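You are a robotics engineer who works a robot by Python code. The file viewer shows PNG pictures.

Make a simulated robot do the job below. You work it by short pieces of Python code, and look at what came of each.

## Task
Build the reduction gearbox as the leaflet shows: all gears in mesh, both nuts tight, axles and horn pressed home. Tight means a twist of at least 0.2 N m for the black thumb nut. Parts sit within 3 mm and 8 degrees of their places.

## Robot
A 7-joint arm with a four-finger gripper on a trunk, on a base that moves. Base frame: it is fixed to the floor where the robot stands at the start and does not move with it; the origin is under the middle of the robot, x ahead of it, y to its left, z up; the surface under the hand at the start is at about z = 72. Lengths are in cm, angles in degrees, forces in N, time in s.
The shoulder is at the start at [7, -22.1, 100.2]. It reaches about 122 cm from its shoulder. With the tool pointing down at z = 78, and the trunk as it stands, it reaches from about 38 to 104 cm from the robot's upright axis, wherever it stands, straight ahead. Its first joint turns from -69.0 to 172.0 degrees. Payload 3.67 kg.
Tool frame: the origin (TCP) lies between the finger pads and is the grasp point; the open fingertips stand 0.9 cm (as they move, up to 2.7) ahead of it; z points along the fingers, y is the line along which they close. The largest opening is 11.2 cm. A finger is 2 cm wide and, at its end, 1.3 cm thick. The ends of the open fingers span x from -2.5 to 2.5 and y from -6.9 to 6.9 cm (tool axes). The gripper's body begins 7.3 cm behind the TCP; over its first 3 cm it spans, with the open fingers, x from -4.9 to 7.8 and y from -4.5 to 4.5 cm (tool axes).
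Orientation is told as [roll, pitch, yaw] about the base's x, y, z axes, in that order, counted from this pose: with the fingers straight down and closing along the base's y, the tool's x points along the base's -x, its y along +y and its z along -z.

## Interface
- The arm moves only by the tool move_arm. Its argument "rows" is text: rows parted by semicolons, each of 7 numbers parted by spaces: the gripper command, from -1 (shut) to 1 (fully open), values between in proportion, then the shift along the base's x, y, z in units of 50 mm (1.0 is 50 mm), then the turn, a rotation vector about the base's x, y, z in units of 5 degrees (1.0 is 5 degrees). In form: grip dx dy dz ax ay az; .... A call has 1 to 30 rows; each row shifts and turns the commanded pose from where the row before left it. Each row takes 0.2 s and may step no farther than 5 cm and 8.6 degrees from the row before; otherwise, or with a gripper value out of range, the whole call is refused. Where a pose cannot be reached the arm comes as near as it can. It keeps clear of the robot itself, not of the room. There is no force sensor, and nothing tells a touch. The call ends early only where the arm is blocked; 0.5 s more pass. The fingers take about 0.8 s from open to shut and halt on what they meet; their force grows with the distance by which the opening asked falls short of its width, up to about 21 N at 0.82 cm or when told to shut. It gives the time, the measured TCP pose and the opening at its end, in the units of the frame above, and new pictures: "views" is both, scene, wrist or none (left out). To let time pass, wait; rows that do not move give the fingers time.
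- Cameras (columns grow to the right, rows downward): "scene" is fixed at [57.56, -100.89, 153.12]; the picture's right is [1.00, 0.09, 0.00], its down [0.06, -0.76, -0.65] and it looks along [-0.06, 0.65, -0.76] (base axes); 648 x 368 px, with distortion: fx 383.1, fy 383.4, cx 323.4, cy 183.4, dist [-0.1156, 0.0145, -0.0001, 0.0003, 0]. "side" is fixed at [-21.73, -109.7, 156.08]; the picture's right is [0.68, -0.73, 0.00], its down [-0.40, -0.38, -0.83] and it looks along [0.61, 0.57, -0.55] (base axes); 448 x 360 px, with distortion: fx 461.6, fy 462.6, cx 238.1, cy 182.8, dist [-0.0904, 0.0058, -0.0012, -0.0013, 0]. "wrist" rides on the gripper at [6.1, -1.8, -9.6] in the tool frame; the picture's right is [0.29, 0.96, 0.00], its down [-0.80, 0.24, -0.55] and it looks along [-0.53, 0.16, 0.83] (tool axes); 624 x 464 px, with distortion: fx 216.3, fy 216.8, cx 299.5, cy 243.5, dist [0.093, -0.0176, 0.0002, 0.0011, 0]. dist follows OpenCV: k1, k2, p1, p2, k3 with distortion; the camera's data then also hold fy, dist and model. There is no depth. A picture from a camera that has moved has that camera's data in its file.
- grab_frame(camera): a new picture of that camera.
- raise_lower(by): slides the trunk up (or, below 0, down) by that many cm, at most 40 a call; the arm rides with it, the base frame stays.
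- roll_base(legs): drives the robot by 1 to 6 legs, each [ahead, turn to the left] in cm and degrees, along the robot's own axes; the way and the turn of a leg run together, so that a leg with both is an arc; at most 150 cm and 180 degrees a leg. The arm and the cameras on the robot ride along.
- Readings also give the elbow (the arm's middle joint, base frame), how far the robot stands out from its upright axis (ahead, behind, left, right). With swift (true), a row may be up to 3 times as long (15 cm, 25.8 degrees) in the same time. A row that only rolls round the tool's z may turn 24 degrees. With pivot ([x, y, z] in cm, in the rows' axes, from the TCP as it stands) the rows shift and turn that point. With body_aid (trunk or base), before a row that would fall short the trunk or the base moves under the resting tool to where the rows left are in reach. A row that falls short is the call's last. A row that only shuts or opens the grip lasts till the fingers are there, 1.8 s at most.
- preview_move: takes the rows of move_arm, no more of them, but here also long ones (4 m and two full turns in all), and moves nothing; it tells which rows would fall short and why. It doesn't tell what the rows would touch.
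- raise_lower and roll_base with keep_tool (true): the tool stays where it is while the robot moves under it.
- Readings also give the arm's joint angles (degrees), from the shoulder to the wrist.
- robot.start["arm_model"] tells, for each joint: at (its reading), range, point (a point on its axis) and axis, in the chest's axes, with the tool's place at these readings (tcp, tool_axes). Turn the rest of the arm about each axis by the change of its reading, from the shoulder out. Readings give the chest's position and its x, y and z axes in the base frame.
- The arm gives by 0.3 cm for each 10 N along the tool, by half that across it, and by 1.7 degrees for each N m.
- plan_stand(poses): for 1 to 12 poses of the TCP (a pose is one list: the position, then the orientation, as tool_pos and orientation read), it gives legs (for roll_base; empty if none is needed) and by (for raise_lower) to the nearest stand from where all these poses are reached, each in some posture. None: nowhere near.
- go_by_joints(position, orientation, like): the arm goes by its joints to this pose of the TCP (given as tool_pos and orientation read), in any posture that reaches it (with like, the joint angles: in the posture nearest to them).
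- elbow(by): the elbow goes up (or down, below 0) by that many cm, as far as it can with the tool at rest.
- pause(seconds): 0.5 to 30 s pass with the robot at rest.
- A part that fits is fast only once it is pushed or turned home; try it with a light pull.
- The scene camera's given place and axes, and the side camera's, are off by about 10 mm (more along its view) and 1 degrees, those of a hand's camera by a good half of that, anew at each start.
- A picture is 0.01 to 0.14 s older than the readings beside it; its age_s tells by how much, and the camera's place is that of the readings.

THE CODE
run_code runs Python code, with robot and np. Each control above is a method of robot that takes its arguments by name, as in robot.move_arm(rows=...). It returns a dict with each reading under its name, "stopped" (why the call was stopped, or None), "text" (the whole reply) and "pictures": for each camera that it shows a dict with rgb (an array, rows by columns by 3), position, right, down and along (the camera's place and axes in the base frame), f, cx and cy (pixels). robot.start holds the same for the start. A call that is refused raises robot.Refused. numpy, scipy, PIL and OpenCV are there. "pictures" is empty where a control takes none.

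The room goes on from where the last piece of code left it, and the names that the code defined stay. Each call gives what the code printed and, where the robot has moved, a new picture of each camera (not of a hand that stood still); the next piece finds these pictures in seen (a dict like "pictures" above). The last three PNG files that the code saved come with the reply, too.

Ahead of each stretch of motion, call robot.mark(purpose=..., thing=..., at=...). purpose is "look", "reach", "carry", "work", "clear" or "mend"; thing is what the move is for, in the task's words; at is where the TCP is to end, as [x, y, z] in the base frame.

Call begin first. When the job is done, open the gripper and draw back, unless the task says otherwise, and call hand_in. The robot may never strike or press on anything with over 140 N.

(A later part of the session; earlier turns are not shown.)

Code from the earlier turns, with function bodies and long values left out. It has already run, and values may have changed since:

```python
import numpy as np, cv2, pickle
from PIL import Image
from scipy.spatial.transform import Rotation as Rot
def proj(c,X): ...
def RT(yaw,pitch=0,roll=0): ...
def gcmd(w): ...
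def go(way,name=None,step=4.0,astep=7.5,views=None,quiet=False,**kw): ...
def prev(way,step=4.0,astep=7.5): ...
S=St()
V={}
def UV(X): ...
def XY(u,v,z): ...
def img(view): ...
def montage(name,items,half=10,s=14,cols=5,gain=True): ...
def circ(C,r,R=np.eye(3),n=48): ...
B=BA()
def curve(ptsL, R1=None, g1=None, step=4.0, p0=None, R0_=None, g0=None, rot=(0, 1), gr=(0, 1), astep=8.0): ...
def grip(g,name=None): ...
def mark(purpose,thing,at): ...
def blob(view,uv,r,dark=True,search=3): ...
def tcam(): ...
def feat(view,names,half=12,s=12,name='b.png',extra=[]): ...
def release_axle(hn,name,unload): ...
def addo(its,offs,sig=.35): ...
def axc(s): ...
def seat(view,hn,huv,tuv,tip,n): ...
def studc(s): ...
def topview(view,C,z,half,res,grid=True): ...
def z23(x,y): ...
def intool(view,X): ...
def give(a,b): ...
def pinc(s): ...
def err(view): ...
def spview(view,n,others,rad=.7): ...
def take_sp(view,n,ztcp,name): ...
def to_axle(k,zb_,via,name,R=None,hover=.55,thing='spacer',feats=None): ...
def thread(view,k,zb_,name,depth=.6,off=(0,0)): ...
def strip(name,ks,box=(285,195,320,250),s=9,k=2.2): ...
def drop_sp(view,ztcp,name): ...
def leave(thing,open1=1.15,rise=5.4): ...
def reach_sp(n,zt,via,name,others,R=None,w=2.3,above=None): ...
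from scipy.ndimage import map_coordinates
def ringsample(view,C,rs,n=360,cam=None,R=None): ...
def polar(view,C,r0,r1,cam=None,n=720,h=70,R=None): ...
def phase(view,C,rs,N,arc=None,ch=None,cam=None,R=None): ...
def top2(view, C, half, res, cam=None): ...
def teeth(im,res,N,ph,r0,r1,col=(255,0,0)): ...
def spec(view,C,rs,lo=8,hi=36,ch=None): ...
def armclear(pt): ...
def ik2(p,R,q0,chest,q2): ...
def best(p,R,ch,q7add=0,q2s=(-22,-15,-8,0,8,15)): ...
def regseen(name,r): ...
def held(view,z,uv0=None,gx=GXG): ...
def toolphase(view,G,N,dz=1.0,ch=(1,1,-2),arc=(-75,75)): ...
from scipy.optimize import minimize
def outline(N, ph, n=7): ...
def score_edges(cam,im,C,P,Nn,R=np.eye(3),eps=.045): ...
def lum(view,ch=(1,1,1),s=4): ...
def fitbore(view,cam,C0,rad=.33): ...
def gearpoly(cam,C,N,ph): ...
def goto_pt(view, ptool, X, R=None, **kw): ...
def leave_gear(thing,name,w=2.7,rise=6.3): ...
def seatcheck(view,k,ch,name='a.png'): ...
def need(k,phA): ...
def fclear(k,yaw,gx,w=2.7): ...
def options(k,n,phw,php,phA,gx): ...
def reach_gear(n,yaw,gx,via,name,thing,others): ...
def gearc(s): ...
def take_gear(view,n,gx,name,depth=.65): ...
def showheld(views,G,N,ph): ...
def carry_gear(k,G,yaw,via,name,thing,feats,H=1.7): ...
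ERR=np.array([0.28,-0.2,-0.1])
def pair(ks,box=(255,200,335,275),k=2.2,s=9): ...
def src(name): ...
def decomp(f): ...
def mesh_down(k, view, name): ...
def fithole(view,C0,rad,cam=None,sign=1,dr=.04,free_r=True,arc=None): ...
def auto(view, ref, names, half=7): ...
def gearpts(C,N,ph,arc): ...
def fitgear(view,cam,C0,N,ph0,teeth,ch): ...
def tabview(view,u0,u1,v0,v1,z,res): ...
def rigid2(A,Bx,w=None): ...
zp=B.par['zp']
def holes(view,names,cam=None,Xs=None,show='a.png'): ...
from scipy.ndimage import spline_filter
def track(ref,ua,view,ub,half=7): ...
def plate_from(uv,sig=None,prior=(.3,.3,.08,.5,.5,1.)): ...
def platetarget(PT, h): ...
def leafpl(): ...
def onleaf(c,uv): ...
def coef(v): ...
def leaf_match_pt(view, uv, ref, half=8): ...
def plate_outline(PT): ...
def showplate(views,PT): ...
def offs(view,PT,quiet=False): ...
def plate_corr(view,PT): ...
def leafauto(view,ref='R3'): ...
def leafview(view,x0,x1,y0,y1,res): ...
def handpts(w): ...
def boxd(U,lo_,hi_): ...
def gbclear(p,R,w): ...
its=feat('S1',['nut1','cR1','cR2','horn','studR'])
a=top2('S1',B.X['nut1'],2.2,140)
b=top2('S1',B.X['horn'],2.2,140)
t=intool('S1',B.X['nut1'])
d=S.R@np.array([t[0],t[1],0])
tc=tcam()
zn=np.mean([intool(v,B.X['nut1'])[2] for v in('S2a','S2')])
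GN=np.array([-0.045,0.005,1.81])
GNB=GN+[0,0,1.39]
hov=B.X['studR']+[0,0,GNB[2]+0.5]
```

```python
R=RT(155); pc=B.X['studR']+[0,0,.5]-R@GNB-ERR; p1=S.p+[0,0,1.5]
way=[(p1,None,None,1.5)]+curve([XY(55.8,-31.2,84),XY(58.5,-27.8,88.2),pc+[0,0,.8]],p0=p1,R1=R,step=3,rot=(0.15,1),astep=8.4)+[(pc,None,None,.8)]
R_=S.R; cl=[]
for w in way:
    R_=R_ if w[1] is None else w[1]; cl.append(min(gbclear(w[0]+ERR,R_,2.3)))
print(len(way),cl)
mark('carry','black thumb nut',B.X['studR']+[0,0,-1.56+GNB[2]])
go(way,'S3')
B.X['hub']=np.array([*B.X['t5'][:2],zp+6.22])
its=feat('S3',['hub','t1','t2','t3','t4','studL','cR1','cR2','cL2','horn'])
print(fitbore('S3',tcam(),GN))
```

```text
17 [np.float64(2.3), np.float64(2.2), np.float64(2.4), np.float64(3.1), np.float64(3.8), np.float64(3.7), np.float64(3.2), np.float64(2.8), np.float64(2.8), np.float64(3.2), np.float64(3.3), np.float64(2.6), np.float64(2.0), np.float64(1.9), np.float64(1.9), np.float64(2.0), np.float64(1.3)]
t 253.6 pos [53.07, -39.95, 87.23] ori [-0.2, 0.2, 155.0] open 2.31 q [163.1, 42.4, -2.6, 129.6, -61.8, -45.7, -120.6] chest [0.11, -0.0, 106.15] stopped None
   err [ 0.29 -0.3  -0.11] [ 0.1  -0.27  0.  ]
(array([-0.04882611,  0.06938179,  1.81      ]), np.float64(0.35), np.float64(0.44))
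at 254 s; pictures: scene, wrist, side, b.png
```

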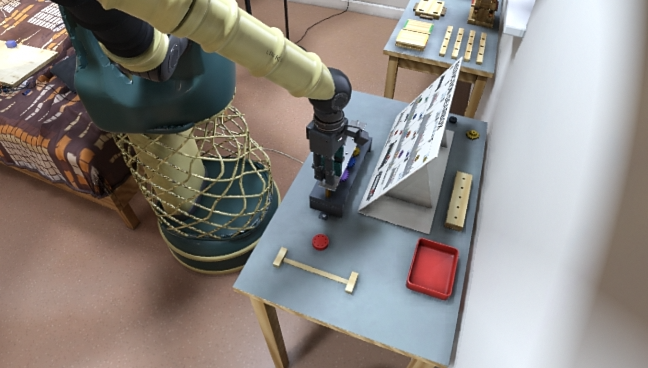

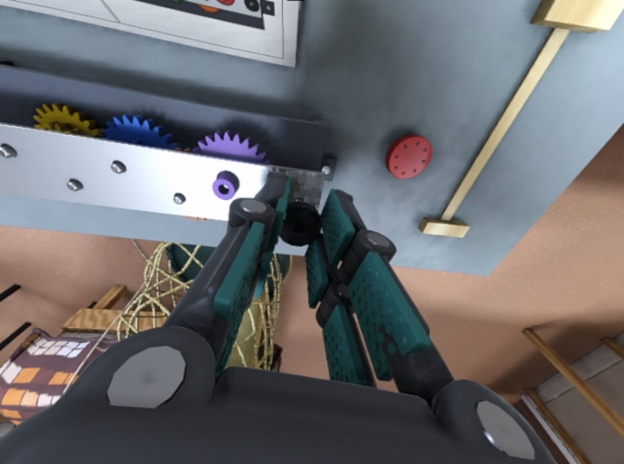

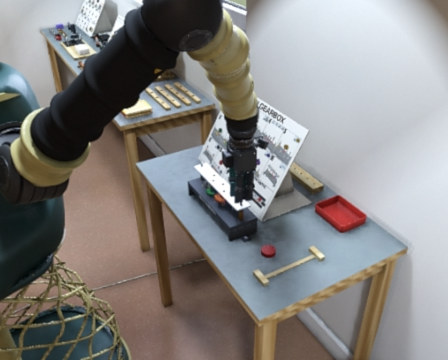

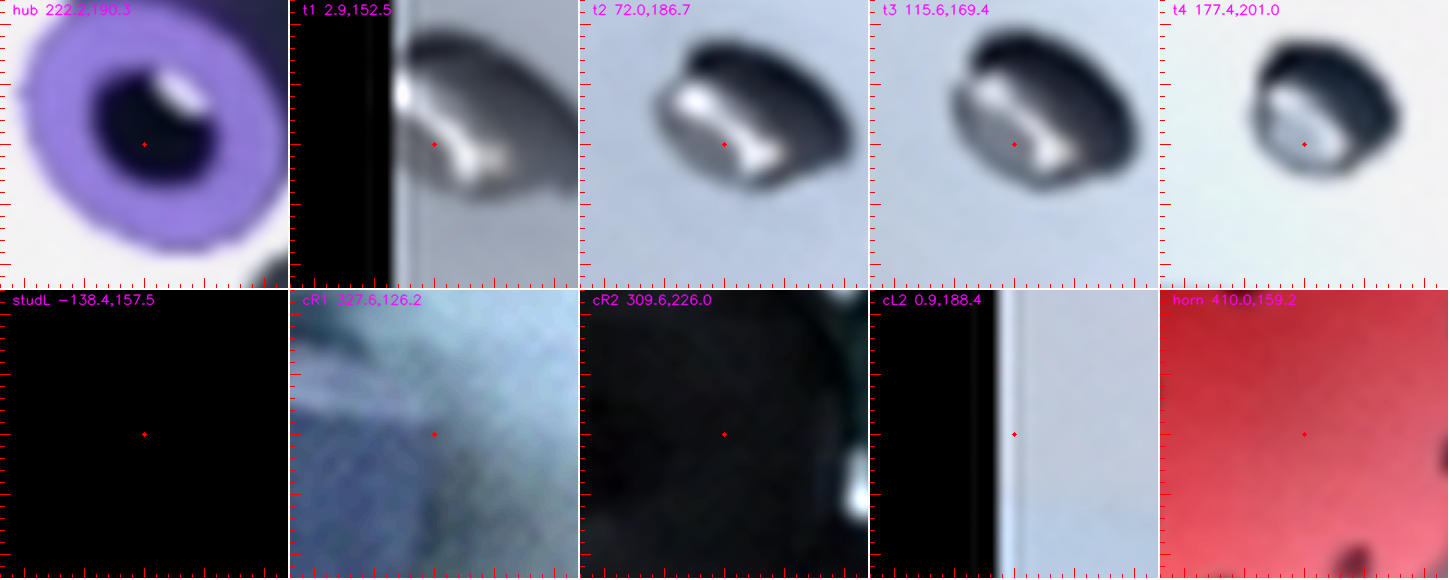

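```python
addo(its,[None,None,(-.9,-.4),(-.8,-.7),(-.5,-.8),None,(-.4,-1.4),None,None,None],sig=.4)
# horn dots as landmarks
HD=[]
for k in range(8):
    a=np.radians(26+45*k); n='hd%d'%k; B.X[n]=B.X['horn']+np.array([np.cos(a),np.sin(a),0])*1.41+[0.03,0.02,0]; HD.append(n)
items=[]
for v in ['S1','R1','Q3','Q9','O3','P3','O7','S3']:
    c=B.cam(v)
    for n in HD:
        u0=proj(c,B.X[n])[0]; dist=np.linalg.norm(B.X[n]-c['position']); r_=.13*216/dist
        g=img(v)[:,:,0].astype(np.float32); x,y=np.round(u0).astype(int); gs=cv2.GaussianBlur(g,(0,0),1.0); W=gs[y-3:y+4,x-3:x+4]; j,i=np.unravel_index(W.argmin(),W.shape)
        u1=np.array([x-3+i,y-3+j],float); Y,X=np.mgrid[-4:5,-4:5]
        for _ in range(4):
            P=map_coordinates(g,[Y+u1[1],X+u1[0]],order=1); m=np.hypot(X,Y)<=r_+1.6; bg=np.median(P[(np.hypot(X,Y)>r_+1.2)&(np.hypot(X,Y)<r_+2.6)]); w=np.clip((bg-P)/(bg-P.min())-.25,0,1)*m; u1=u1+[(w*X).sum()/w.sum(),(w*Y).sum()/w.sum()]
        if bg-P.min()>25 and np.abs(u1-u0).max()<3.5: B.add(n,v,u1,.3); items.append((v,n))
B.par['zhorn']=73.3; B.extra.append(lambda s:[(s.X[n][2]-s.par['zhorn'])/.01 for n in HD])
B.solve(verbose=False); print(len(items),B.par['zhorn'],np.mean([B.X[n] for n in HD],0).round(3),B.dv['S3'].round(3))
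for o in B.obs:
    if o[1]=='S3': print(o[0],(proj(B.cam('S3'),B.X[o[0]])[0]-o[2]).round(2),end='; ')
t=intool('S3',B.X['studR']); print('\nstud in tool',t.round(3))
c=B.cam('S3'); tc=tcam(); X=B.X['studR']
montage('a.png',[('raw','S3',(299,215)),('fit','S3',(299,215),[proj(c,circ([X[0],X[1],81.97],.3)),proj(c,circ(X,.3)),proj(tc,circ(GN,.33)),proj(tc,circ(GN,1.33))])],half=34,s=10)
```

```text
62 73.24193145580126 [ 52.214 -50.974  73.242] [-0.048 -0.01  -0.007 -0.001  0.015 -0.027]
t2 [ 0.03 -0.22]; t3 [-0.02 -0.03]; t4 [-0.06  0.18]; cR1 [0.21 0.57]; hd0 [ 0.03 -0.09]; hd1 [ 0.03 -0.03]; hd2 [0.01 0.03]; hd3 [ 0.02 -0.03]; hd4 [-0.04  0.01]; hd5 [-0.14  0.03]; hd6 [ 0.05 -0.07]; hd7 [-0.03 -0.05]; 
stud in tool [-0.046 -0.043  3.788]
at 254 s; pictures: a.png
```

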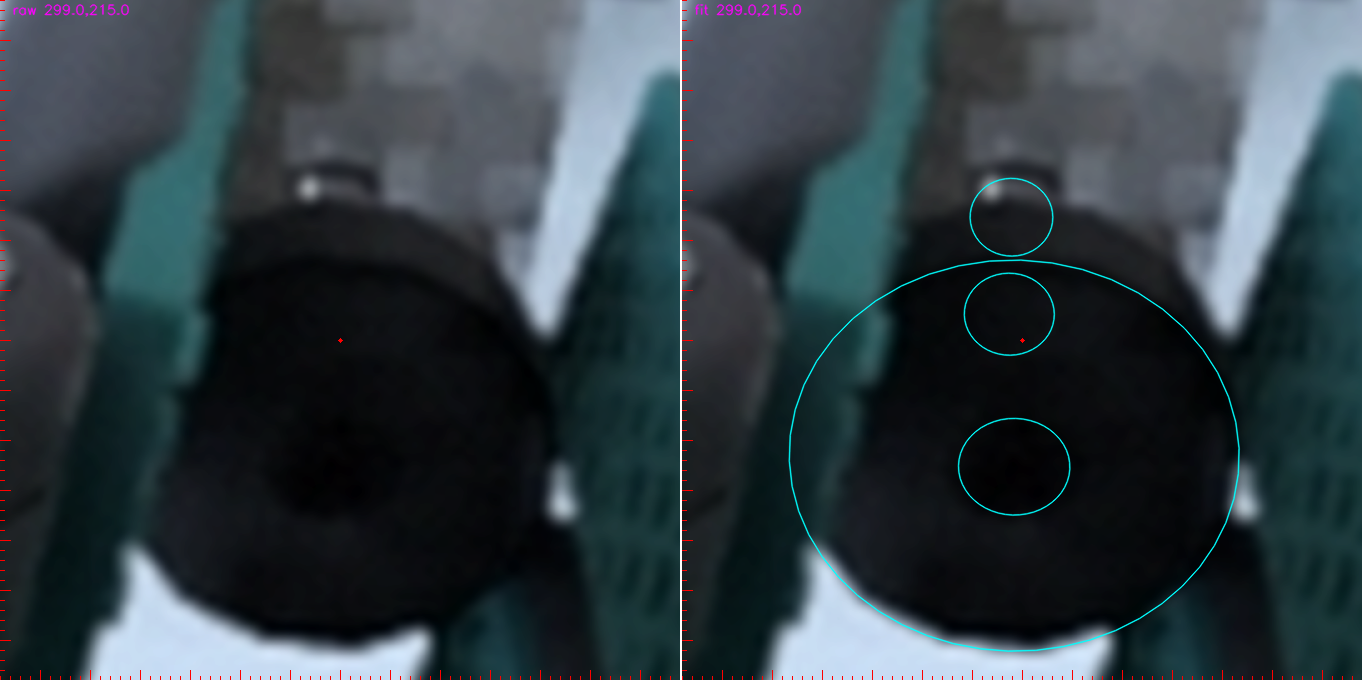

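```python
d=S.R@np.array([t[0]-GN[0],t[1]-GN[1],0]); gap=t[2]-GNB[2]; print(d,gap)
go([(S.p+d+[0,0,-(gap-.15)],None,None,0.25),(S.p+d+[0,0,-(gap+0.3)],None,None,0.15)],'S4')
LM2=HD+['t1','t2','t3','t4','cR1']
auto('S4','S3',LM2,half=5); print(intool('S4',B.X['studR']).round(3),GNB,give('S4','S3'))
```

```text
[1.95844344e-02 4.35697556e-02 2.37852050e-20] 0.5884190626290309
t 254.7 pos [53.14, -39.8, 86.44] ori [-0.1, 0.2, 155.0] open 2.31 q [162.0, 42.7, -2.2, 129.7, -62.9, -45.2, -119.6] chest [0.1, -0.0, 106.15] stopped None
   err [ 0.34 -0.2  -0.01] [ 0.01 -0.22  0.  ]
{'hd0': ([-0.3, -0.36], np.float64(0.982)), 'hd1': ([-0.23, -0.34], np.float64(0.983)), 'hd2': ([-0.31, -0.27], np.float64(0.989)), 'hd3': ([-0.29, -0.4], np.float64(0.987)), 'hd4': ([-0.14, -0.41], np.float64(0.978)), 'hd5': ([-0.17, -0.15], np.float64(0.905)), 'hd6': ([-0.35, -0.17], np.float64(0.927)), 'hd7': ([-0.36, -0.11], np.float64(0.98)), 't2': ([-0.43, -0.19], np.float64(0.979)), 't3': ([-0.34, -0.48], np.float64(0.969)), 't4': ([-0.13, -0.53], np.float64(0.985)), 'cR1': ([0.14, -0.51], np.float64(0.935))}
[-0.019  0.109  3.024] [-0.045  0.005  3.2  ] [0.02 0.11 0.12]
at 255 s; pictures: scene, wrist, side
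```

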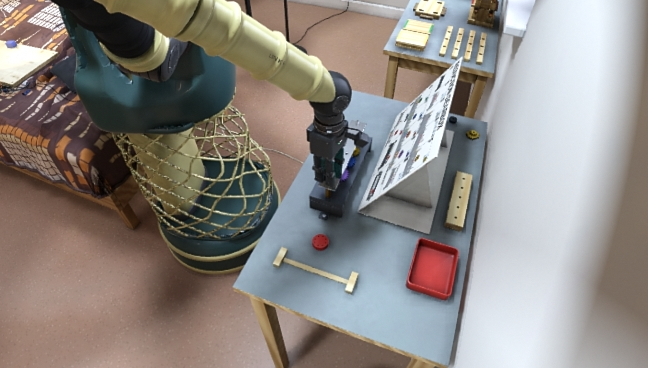

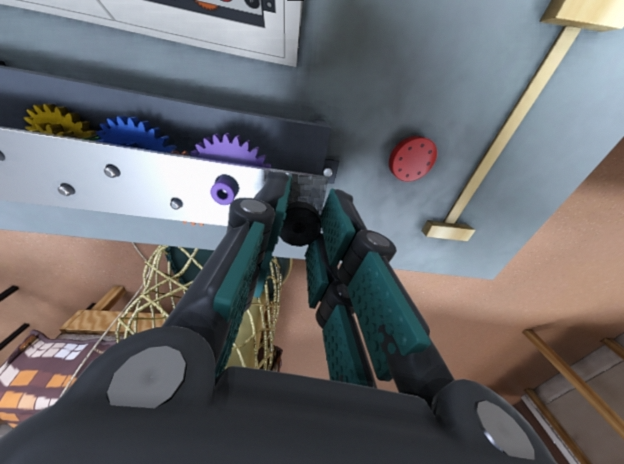

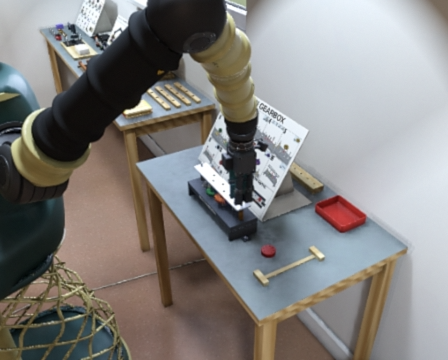

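```python
t=intool('S4',B.X['studR']); d=S.R@np.array([t[0]-GN[0],t[1]-GN[1],0])
go([(S.p+d*.9,None,None,0.25),(S.p+d*.9+[0,0,-.2],None,None,0.1)],'S5')
auto('S5','S4',LM2,half=5); print(intool('S5',B.X['studR']).round(3),GNB,give('S5','S3'))
def nutshow(views,k=4):
    ims=[]
    for v in views:
        a=img(v)[190:260,265:335].astype(float); a=255*(np.clip(a/110,0,1)**.6); ims.append(cv2.resize(a.astype(np.uint8),None,fx=6,fy=6,interpolation=cv2.INTER_CUBIC))
    Image.fromarray(np.hstack(ims)).save('a.png')
nutshow(['S3','S4','S5'])
```

```text
t 255.6 pos [53.14, -39.9, 86.19] ori [-0.2, 0.2, 155.0] open 2.31 q [161.8, 42.8, -2.4, 129.6, -63.1, -45.0, -119.6] chest [0.11, -0.01, 106.15] stopped None
   err [ 0.36 -0.2  -0.06] [ 0.1  -0.27  0.  ]
{'hd0': ([-0.33, 0.18], np.float64(0.982)), 'hd1': ([-0.35, 0.08], np.float64(0.985)), 'hd2': ([-0.23, 0.03], np.float64(0.988)), 'hd3': ([-0.22, 0.08], np.float64(0.991)), 'hd4': ([-0.26, 0.01], np.float64(0.989)), 'hd5': ([-0.09, 0.08], np.float64(0.991)), 'hd6': ([-0.29, 0.21], np.float64(0.983)), 'hd7': ([-0.24, 0.15], np.float64(0.981)), 't2': ([-0.45, 0.48], np.float64(0.987)), 't3': ([-0.42, 0.35], np.float64(0.98)), 't4': ([-0.23, 0.02], np.float64(0.976)), 'cR1': ([-0.71, -0.11], np.float64(0.853))}
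[-0.084 -0.013  2.719] [-0.045  0.005  3.2  ] [0.05 0.06 0.02]
at 256 s; pictures: scene, wrist, side, a.png
```

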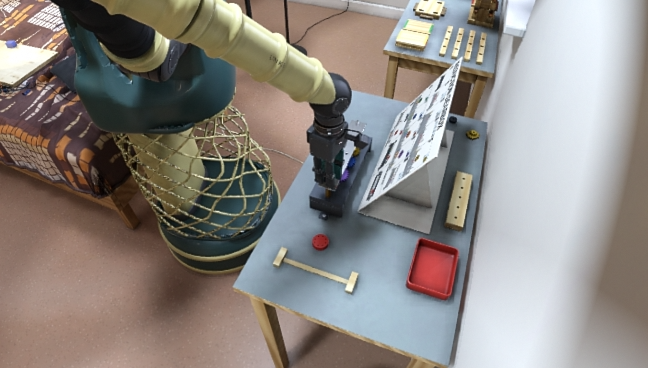

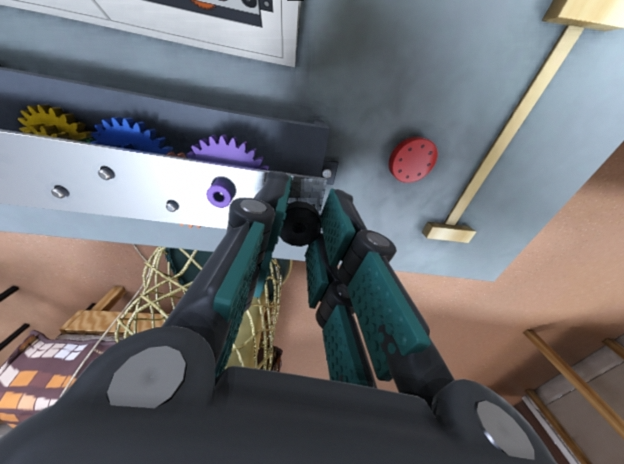

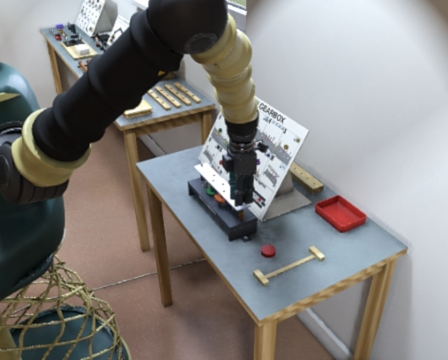

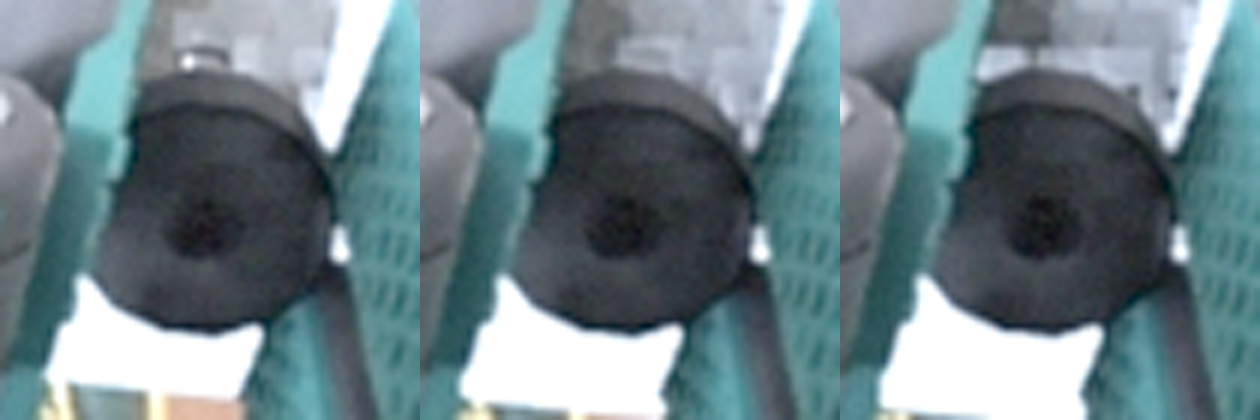

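```python
last='S5'
for i in (6,7,8):
    nm='S%d'%i
    go([(S.p+[0,0,-.33],None,None,0.17)],nm,quiet=True)
    auto(nm,last,LM2,half=5); g=give(nm,'S3'); print(nm,intool(nm,B.X['studR']).round(3),g); last=nm
    if g[2]>0.14: break
nutshow(['S5',last])
```

```text
{'hd0': ([-0.07, -0.67], np.float64(0.982)), 'hd1': ([-0.12, -0.39], np.float64(0.969)), 'hd2': ([-0.07, -0.6], np.float64(0.988)), 'hd3': ([-0.07, -0.55], np.float64(0.986)), 'hd4': ([-0.16, -0.45], np.float64(0.985)), 'hd5': ([-0.11, -0.56], np.float64(0.982)), 'hd6': ([-0.05, -0.5], np.float64(0.98)), 'hd7': ([-0.05, -0.56], np.float64(0.976)), 't2': ([-0.3, -0.61], np.float64(0.984)), 't3': ([-0.38, -0.84], np.float64(0.986)), 't4': ([-0.25, -0.9], np.float64(0.987))}
S6 [-0.086 -0.015  2.287] [ 0.05  0.06 -0.08]
{'hd0': ([-0.01, 0.06], np.float64(0.993)), 'hd1': ([-0.06, 0.18], np.float64(0.99)), 'hd2': ([-0.06, 0.11], np.float64(0.985)), 'hd3': ([0.03, -0.01], np.float64(0.974)), 'hd4': ([0.12, -0.07], np.float64(0.987)), 'hd5': ([-0.17, -0.02], np.float64(0.99)), 'hd6': ([0.2, 0.08], np.float64(0.976)), 'hd7': ([0.03, 0.16], np.float64(0.983)), 't2': ([-0.62, 0.45], np.float64(0.982)), 't3': ([-0.42, 0.32], np.float64(0.981)), 't4': ([-0.26, -0.01], np.float64(0.984))}
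S7 [-0.03  -0.012  1.986] [ 0.01  0.08 -0.06]
{'hd0': ([-0.23, 0.53], np.float64(0.996)), 'hd1': ([-0.28, 0.59], np.float64(0.996)), 'hd2': ([-0.22, 0.48], np.float64(0.995)), 'hd3': ([-0.2, 0.39], np.float64(0.996)), 'hd4': ([-0.16, 0.33], np.float64(0.994)), 'hd5': ([-0.52, 0.41], np.float64(0.997)), 'hd6': ([-0.25, 0.55], np.float64(0.993)), 'hd7': ([-0.31, 0.58], np.float64(0.991)), 't2': ([0.65, 0.59], np.float64(0.989)), 't3': ([0.54, 0.68], np.float64(0.989)), 't4': ([0.38, 0.25], np.float64(0.995))}
S8 [-0.026 -0.011  1.981] [0.01 0.09 0.27]
at 258 s; pictures: scene, wrist, side, a.png
```

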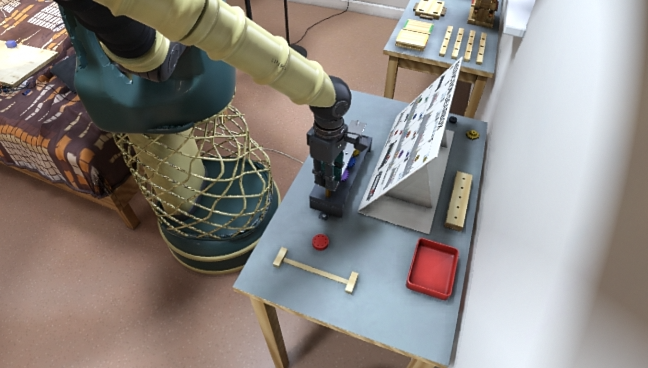

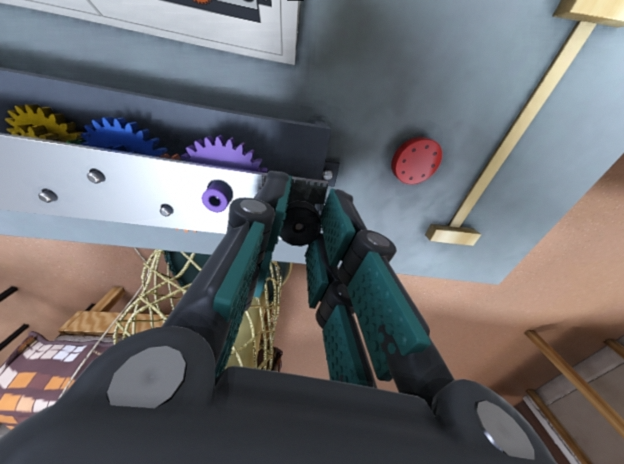

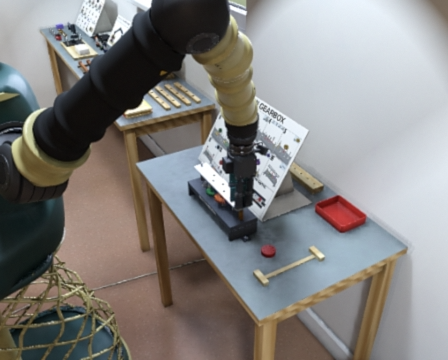

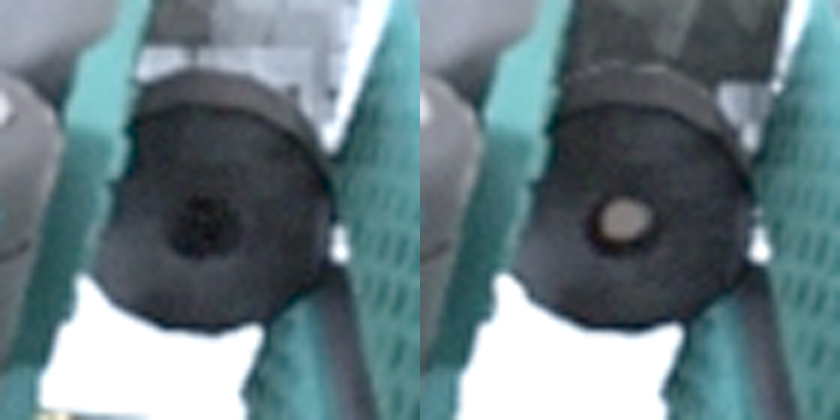

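```python
def rollway(y0,y1,stepdeg=20,g=None):
    n=int(np.ceil(abs(y1-y0)/stepdeg)); return [(None,RT(y0+(y1-y0)*(i+1)/n),g,5,24) for i in range(n)]
mark('work','black thumb nut',S.p+ERR)
go([(S.p+[0,0,.1],None,None)]+rollway(155,-165),'S9')
its=feat('S9',['hub','t1','t2','t3','t4','studL','cR1','cR2','hd0','hd4'])
print(intool('S9',B.X['studR']).round(3),give('S9','S3'))
nutshow(['S8','S9'])
```

```text
t 261.4 pos [53.03, -39.84, 85.43] ori [-0.3, 0.2, -164.9] open 2.31 q [142.4, -13.4, -34.3, 129.6, 56.0, -37.2, 92.8] chest [0.07, 0.02, 106.06] stopped None
   err [ 0.25 -0.14  0.07] [ 0.34 -0.12  0.1 ]
[-2.000e-03 -1.000e-03  1.879e+00] [-0.01  0.1   0.07]
at 261 s; pictures: scene, wrist, side, b.png, a.png
```

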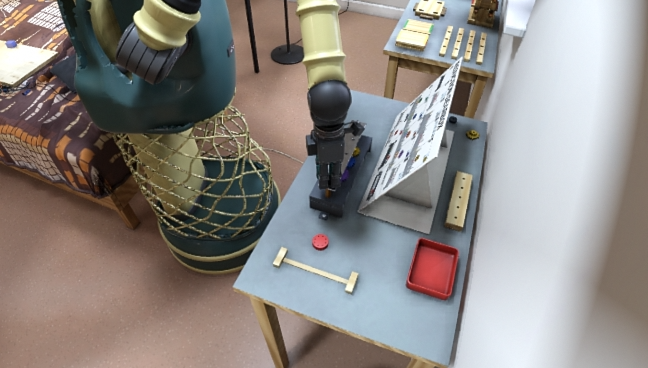

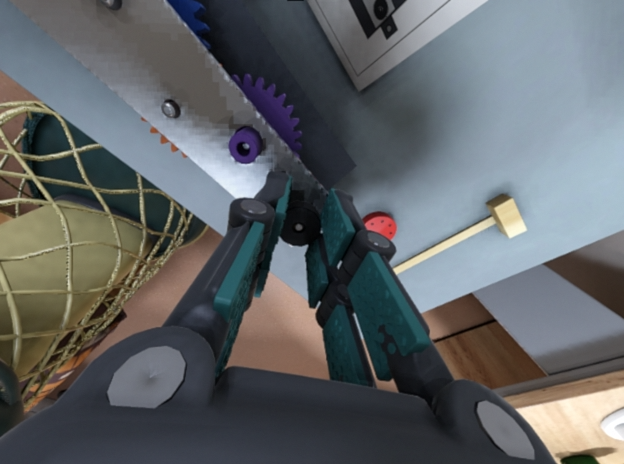

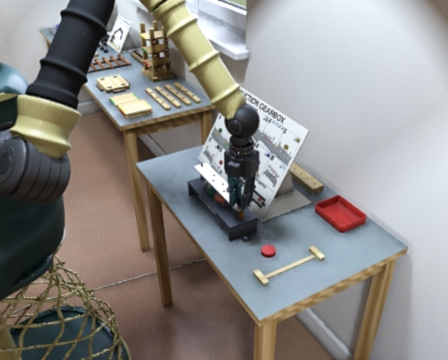

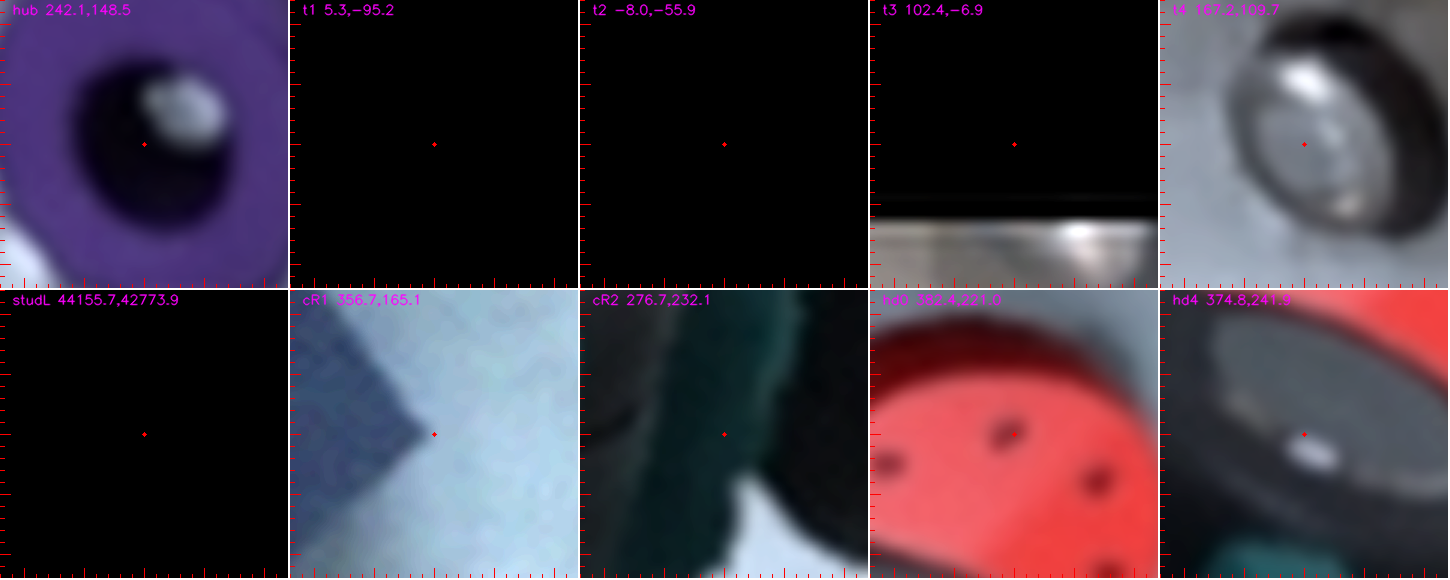

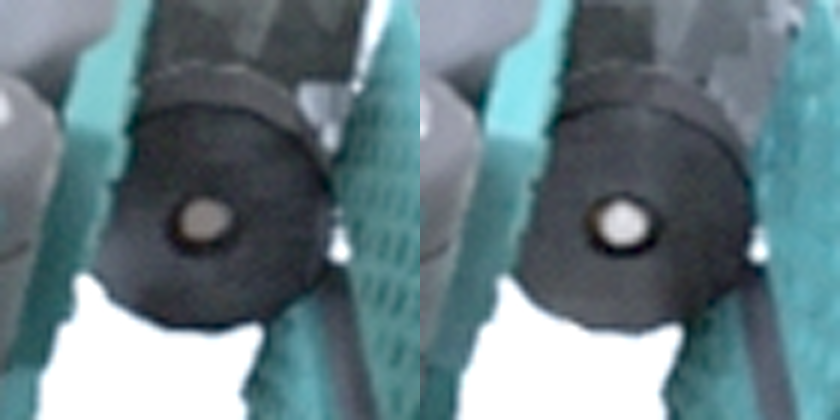

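```python
go(rollway(-165,-225),'S10')
def nutmeas(view,zn=1.81,C0=(-.04,0),show=None):
    tc=tcam(); g=lum(view); co=spline_filter(g)
    def poly(x,n=6):
        P=[];N_=[]
        for k in range(12):
            a=np.radians(x[2]*30+30*k); e=np.array([np.cos(a),np.sin(a),0]); t=np.array([-e[1],e[0],0])
            for s in np.linspace(-.29,.29,n): P.append(np.array([x[0],x[1],zn])+e*x[3]+t*s); N_.append(e)
        P=np.array(P);N_=np.array(N_); r=P[:,:2]-x[:2]; a=np.degrees(np.arctan2(r[:,1],r[:,0]))%360
        return P,N_,np.clip(1.4-np.abs((a-190+180)%360-180)/38,0,1)
    def f(x):
        P,N_,w=poly(x); pa=proj(tc,P-N_*.04); pb=proj(tc,P+N_*.04)
        d=map_coordinates(co,[pb[:,1],pb[:,0]],order=3,prefilter=False)-map_coordinates(co,[pa[:,1],pa[:,0]],order=3,prefilter=False)
        return -(d*w).sum()/w.sum()+((x[1]-C0[1])/.05)**2*.01+((x[3]-1.3)/.05)**2*.02
    bs=min((minimize(f,[C0[0],C0[1],k,1.3],method='Nelder-Mead',options=dict(xatol=1e-3,fatol=1e-5,initial_simplex=np.array([C0[0],C0[1],k,1.3])+np.vstack([np.zeros(4),np.diag([.03,.03,.15,.02])]))) for k in(0,.33,.66)),key=lambda s:s.fun)
    Cb,rb,sb=fithole(view,np.array([*C0,zn]),.34,cam=tc,free_r=False,sign=1)
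    ub,_,_=blob(view,proj(tc,[*C0,zn])[0],2.3,dark=False,search=2)
    zz=np.linspace(zn-.5,zn+.5,201); q=proj(tc,np.c_[np.full(201,Cb[0]),np.full(201,Cb[1]),zz]); zs=zz[np.linalg.norm(q-ub,axis=1).argmin()]
    print(view,'facet phase %.1f'%((bs.x[2]*30)%30),'score %.2f'%-bs.fun,'bore',Cb[:2].round(3),'stud px',ub.round(2),'stud above nut top %.2f'%(zn-zs),'opening',V[view]['open'])
    return (bs.x[2]*30)%30,zn-zs
for v in ['S8','S9','S10']: nutmeas(v)
nutshow(['S8','S9','S10'])
```

```text
t 262.4 pos [53.03, -39.83, 85.41] ori [-0.2, 0.2, 134.9] open 2.31 q [141.8, -14.2, -34.8, 129.8, 57.4, -37.6, 152.0] chest [0.06, 0.0, 106.18] stopped None
   err [ 0.25 -0.13  0.05] [-0.   -0.28 -0.1 ]
S8 facet phase 15.6 score 1.50 bore [0.055 0.007] stud px [298.68 226.06] stud above nut top -0.04 opening 2.31
S9 facet phase 15.1 score 1.15 bore [0.006 0.004] stud px [298.43 226.8 ] stud above nut top -0.02 opening 2.31
S10 facet phase 12.7 score 1.90 bore [-0.005  0.008] stud px [298.42 226.7 ] stud above nut top -0.06 opening 2.31
at 262 s; pictures: scene, wrist, side, a.png
```

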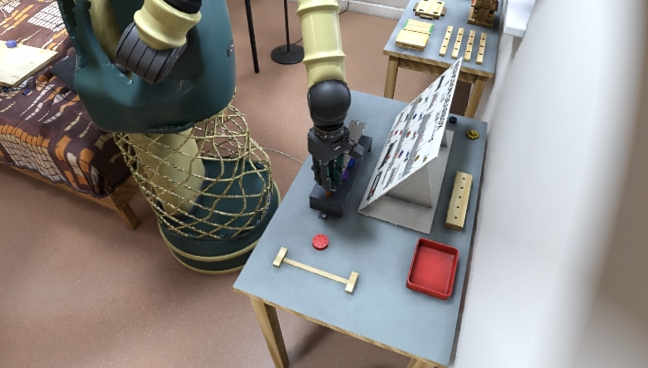

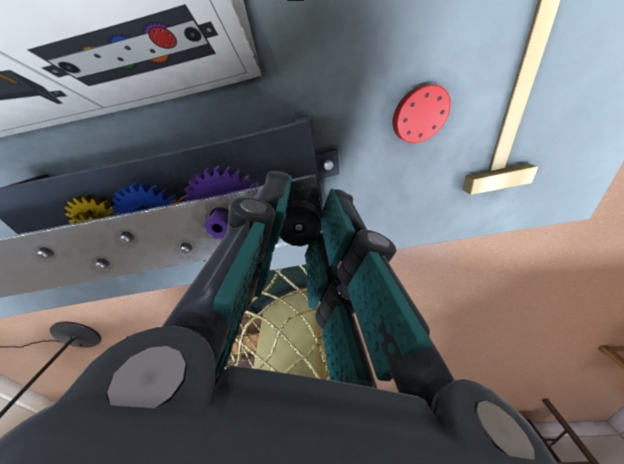

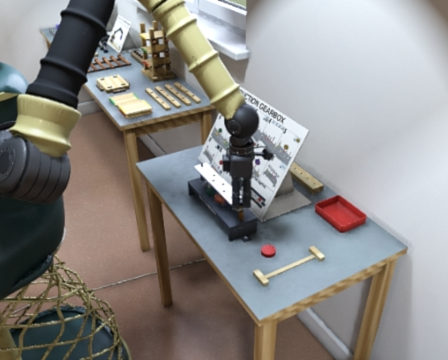

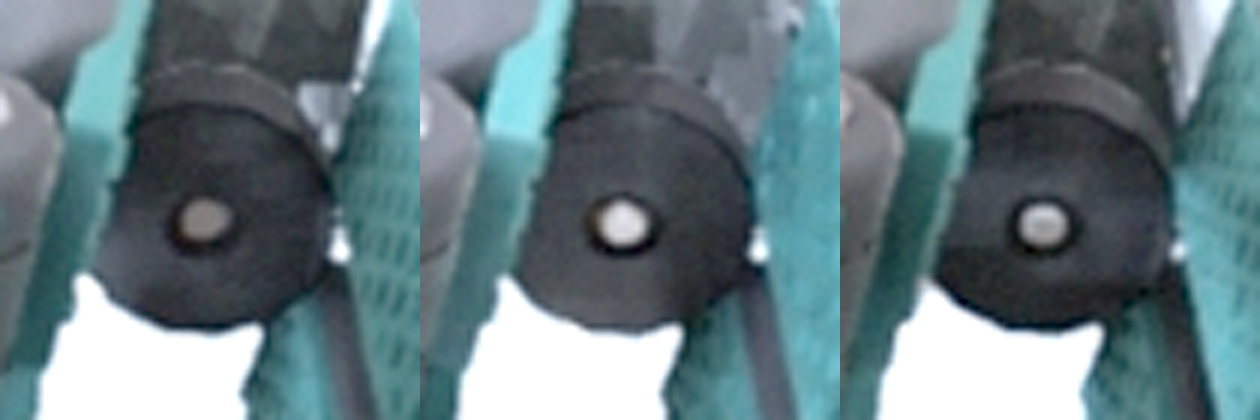

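```python
def stroke(y_from,y_back,y_to,name,dz=-0.06,w=3.35):
    go([(S.p+[0,0,dz],None,gcmd(w))]+[(None,None,None)]+rollway(y_from,y_back,22),name+'a',quiet=True)
    grip(-1,name+'b')
    go(rollway(y_back,y_to,20),name)
stroke(-225,155,-225,'S11')
for v in ['S11a','S11b','S11']: nutmeas(v)
nutshow(['S11a','S11b','S11'])
print([intool(v,B.X['studR']).round(2) for v in ['S10','S11a','S11b','S11']])
```

```text
t 267.7 pos [53.09, -40.03, 85.25] ori [0.0, 0.2, 155.2] open 2.37 q [160.6, 52.7, 3.3, 129.8, -72.0, -54.0, -113.5] chest [0.11, 0.02, 106.14] stopped None
t 271.9 pos [53.02, -39.93, 85.17] ori [-0.5, 0.2, 135.0] open 2.37 q [142.3, -13.4, -34.2, 129.9, 57.1, -36.7, 152.1] chest [0.12, 0.02, 106.02] stopped None
   err [ 0.24 -0.23 -0.13] [ 0.21 -0.49  0.  ]
S11a facet phase 8.3 score 1.23 bore [-0.106  0.057] stud px [298.76 228.71] stud above nut top -0.01 opening 3.32
S11b facet phase 11.5 score 1.45 bore [-0.055  0.027] stud px [298.48 227.85] stud above nut top -0.02 opening 2.37
S11 facet phase 11.6 score 1.73 bore [ 0.993 -0.714] stud px [298.41 228.48] stud above nut top 0.50 opening 2.37
[array([ 0.01, -0.02,  1.83]), array([-0.1 ,  0.06,  1.81]), array([-0.05, -0.01,  1.78]), array([-0.03, -0.01,  1.63])]
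at 272 s; pictures: scene, wrist, side, a.png
```

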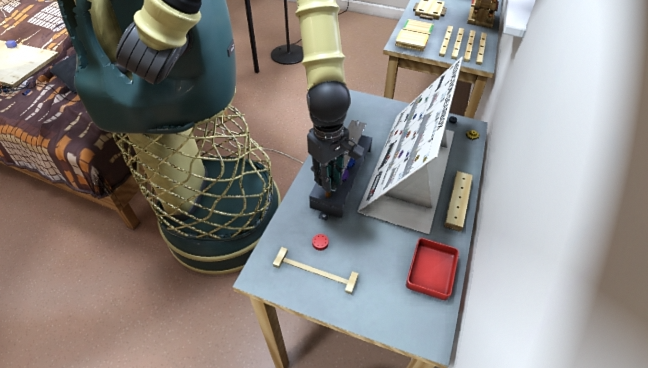

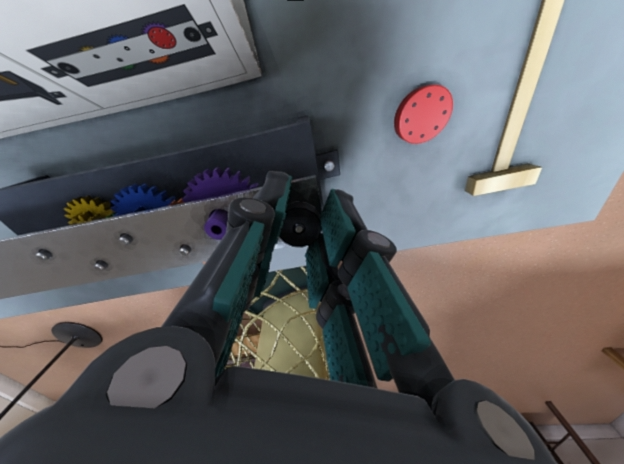

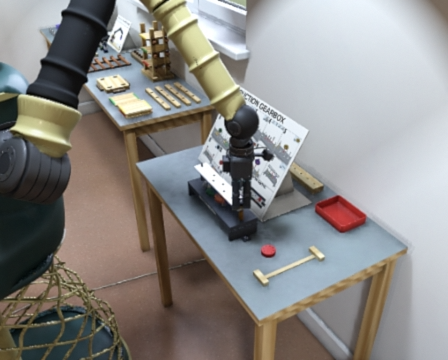

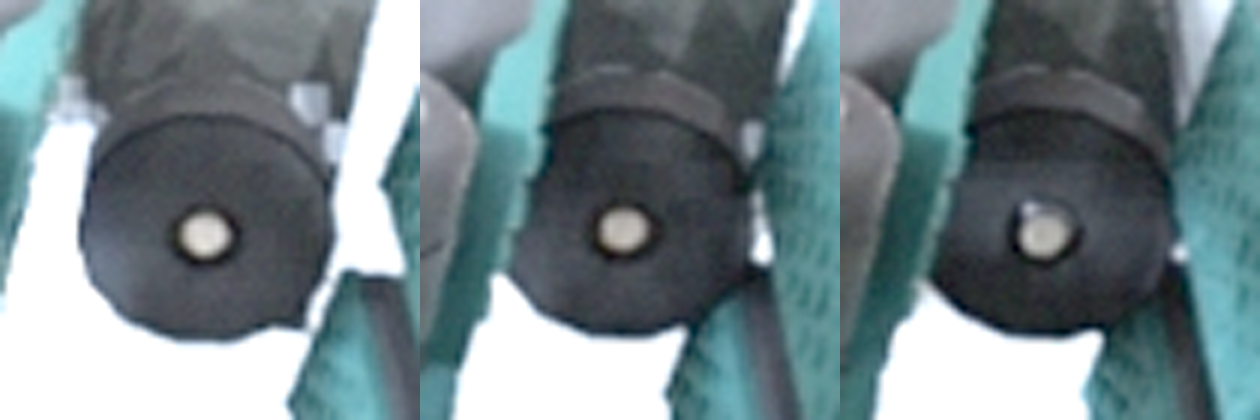

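```python
stroke(-225,155,-25,'S12')
for v in ['S12b','S12']: nutmeas(v)
def lag(view):
    p,Rm=B.pose(view); return round(Rot.from_matrix(Rm@V[view]['cR'].T).as_rotvec(degrees=True)[2],2)
print([(v,lag(v)) for v in ['S9','S10','S11b','S11','S12b','S12']])
nutshow(['S12a','S12b','S12'])
```

```text
t 277.9 pos [53.1, -39.97, 85.14] ori [-0.1, 0.1, 154.9] open 2.31 q [160.3, 52.7, 3.3, 129.7, -71.9, -53.7, -113.3] chest [0.13, -0.01, 106.05] stopped None
t 280.2 pos [52.91, -39.89, 85.08] ori [-0.1, 0.0, -25.3] open 2.31 q [156.4, 19.3, -13.8, 129.7, -28.3, -25.0, 30.6] chest [0.04, -0.08, 106.27] stopped None
   err [ 0.13 -0.19 -0.16] [-0.09  0.04 -0.3 ]
S12b facet phase 1.2 score 1.45 bore [ 0.065 -0.631] stud px [298.31 229.91] stud above nut top 0.50 opening 2.31
S12 facet phase 29.5 score 1.09 bore [ 0.041 -0.61 ] stud px [298.25 230.11] stud above nut top 0.50 opening 2.31
[('S9', np.float64(0.13)), ('S10', np.float64(-0.1)), ('S11b', np.float64(0.19)), ('S11', np.float64(-0.09)), ('S12b', np.float64(-0.12)), ('S12', np.float64(-0.25))]
at 280 s; pictures: scene, wrist, side, a.png
```

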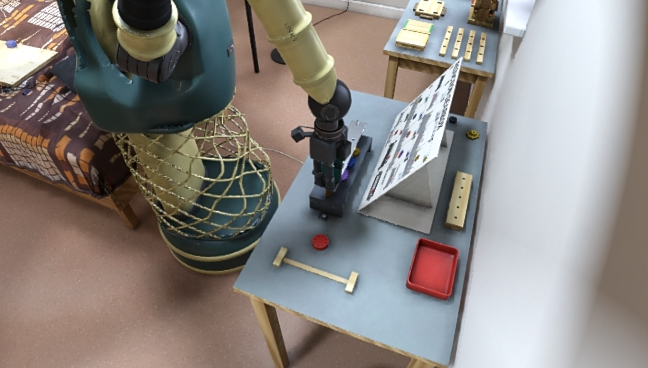

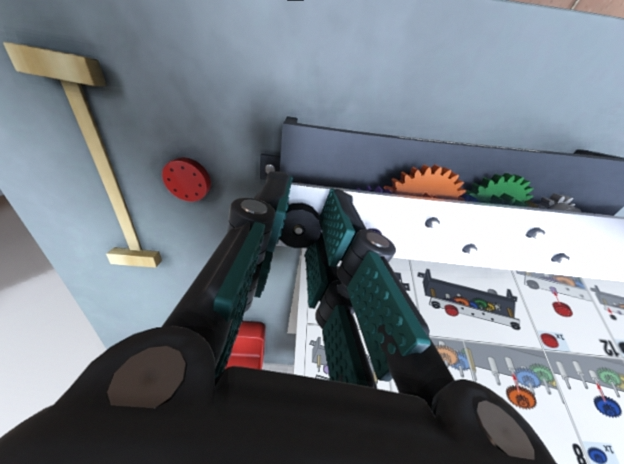

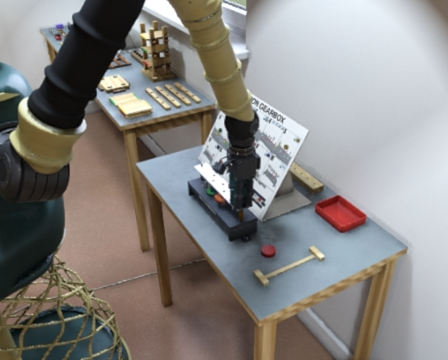

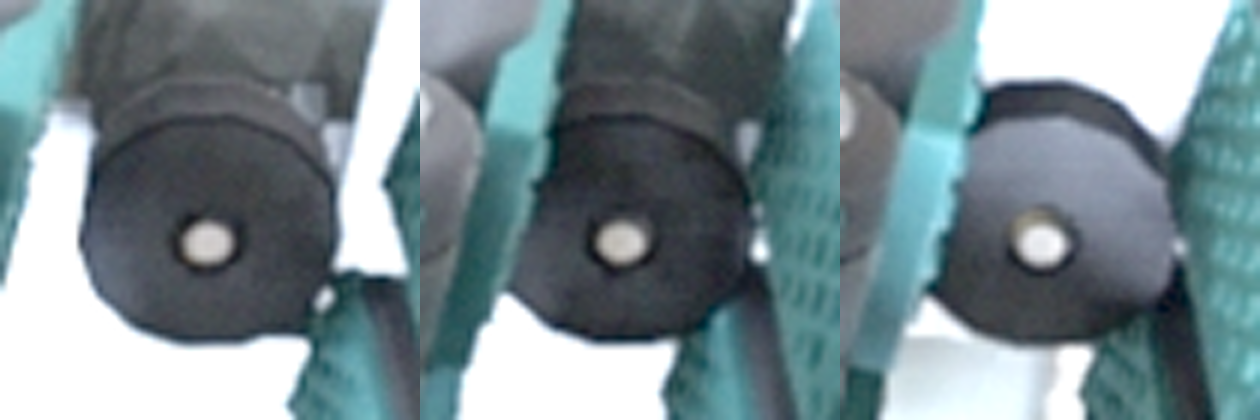

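```python
y=-25; ph_prev=29.5; names=[]
for i in range(4):
    nm='S13_%d'%i; go(rollway(y,y-45,15),nm,quiet=True); y-=45; names.append(nm)
    ph,_=nutmeas(nm,zn=1.65); print('   yaw',y,'lag',lag(nm),'q7',V[nm]['q'][6],'z',B.pose(nm)[0][2].round(2))
    if abs((ph-ph_prev+15)%30-15)>5 or lag(nm)>0.45: break
nutshow(names[-3:])
```

```text
S13_0 facet phase 0.6 score 1.02 bore [ 0.218 -0.608] stud px [298.33 230.1 ] stud above nut top 0.50 opening 2.31
   yaw -70 lag 0.04 q7 55.2 z 85.06
S13_1 facet phase 3.2 score 0.93 bore [ 0.099 -0.608] stud px [300.25 227.5 ] stud above nut top 0.24 opening 2.31
   yaw -115 lag 0.01 q7 80.3 z 85.03
S13_2 facet phase 0.8 score 1.08 bore [ 0.1   -0.602] stud px [298.39 230.37] stud above nut top 0.50 opening 2.31
   yaw -160 lag -0.28 q7 107.2 z 85.05
S13_3 facet phase 0.6 score 1.62 bore [ 0.078 -0.602] stud px [297.72 227.83] stud above nut top 0.26 opening 2.31
   yaw -205 lag -0.27 q7 137.3 z 85.03
at 284 s; pictures: scene, wrist, side, a.png
```

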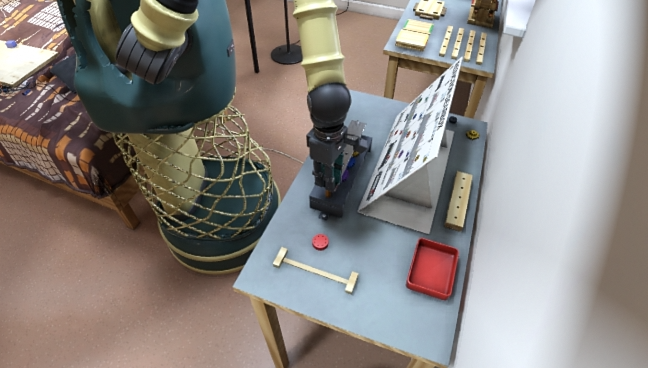

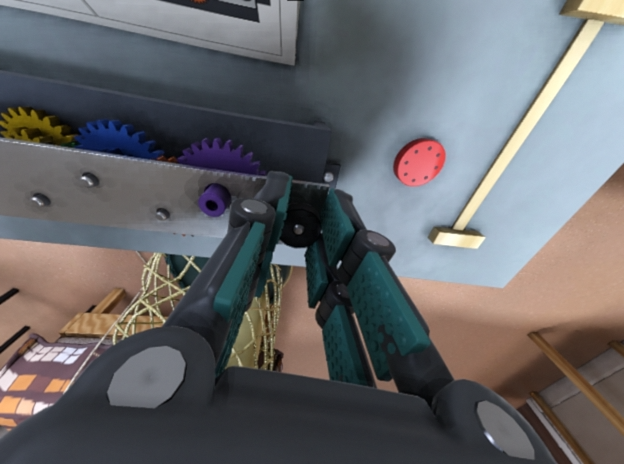

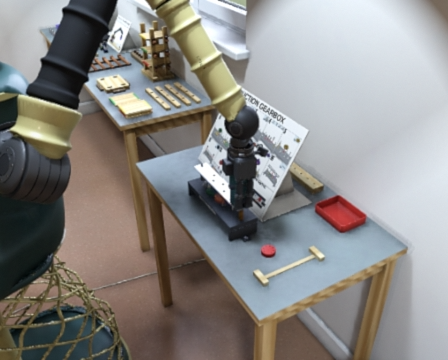

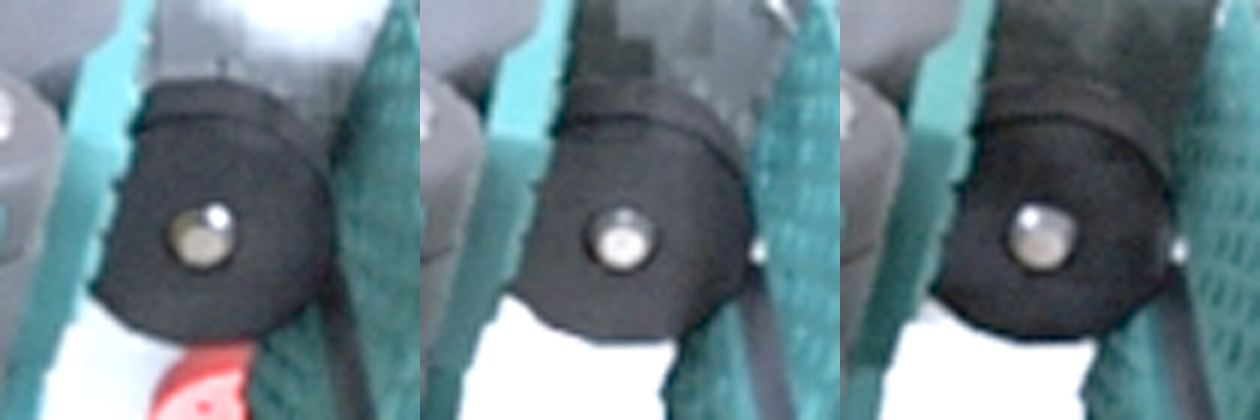

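```python
nm='S14'; go(rollway(y,y-25,15),nm); y-=25
nutmeas(nm,zn=1.65); print('   yaw',y,'lag',lag(nm),'q7',V[nm]['q'][6],'z',B.pose(nm)[0][2].round(2))
auto('S14','S8',LM2,half=5); print(intool('S14',B.X['studR']),lag(nm))
auto('S13_3','S8',LM2,half=5); print(intool('S13_3',B.X['studR']),lag('S13_3'))
nutshow(['S13_3',nm])
```

```text
t 285.0 pos [53.06, -39.85, 85.04] ori [-0.3, 0.2, 129.8] open 2.31 q [141.6, -14.0, -34.5, 129.9, 58.0, -37.0, 156.7] chest [0.17, -0.05, 106.25] stopped None
   err [ 0.28 -0.15 -0.2 ] [ 0.04 -0.36 -0.2 ]
S14 facet phase 9.9 score 1.59 bore [-0.201  0.051] stud px [295.84 226.65] stud above nut top -0.50 opening 2.31
   yaw -230 lag -0.24 q7 156.7 z 85.02
{'hd0': ([-0.18, 0.03], np.float64(0.941)), 'hd1': ([-0.13, 0.04], np.float64(0.871)), 'hd2': ([0.12, -0.21], np.float64(0.879)), 'hd3': ([-0.02, 0.02], np.float64(0.923)), 'hd4': ([-0.03, 0.04], np.float64(0.88)), 'hd5': ([-1.61, -0.28], np.float64(0.673)), 'hd6': ([-1.36, 0.04], np.float64(0.632)), 'hd7': ([-0.14, 0.12], np.float64(0.918)), 't2': ([-1.07, 0.7], np.float64(0.656)), 't3': ([-0.99, 0.47], np.float64(0.582)), 't4': ([-0.68, -0.52], np.float64(0.647))}
[-0.06334626  0.02330575  1.48833856] -0.25
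{'hd0': ([-0.28, 1.1], np.float64(0.967)), 'hd1': ([-0.39, 1.12], np.float64(0.951)), 'hd2': ([-0.04, 0.88], np.float64(0.948)), 'hd3': ([-0.17, 0.91], np.float64(0.964)), 'hd4': ([-0.29, 0.9], np.float64(0.956)), 'hd5': ([-0.97, 1.08], np.float64(0.967)), 'hd6': ([-0.37, 0.9], np.float64(0.951)), 'hd7': ([-0.28, 1.17], np.float64(0.977)), 't2': ([0.18, 1.47], np.float64(0.838)), 't3': ([0.77, 1.25], np.float64(0.677)), 't4': ([0.76, 0.9], np.float64(0.751))}
[-0.04043574 -0.00923869  1.50033048] -0.24
at 285 s; pictures: scene, wrist, side, a.png
```

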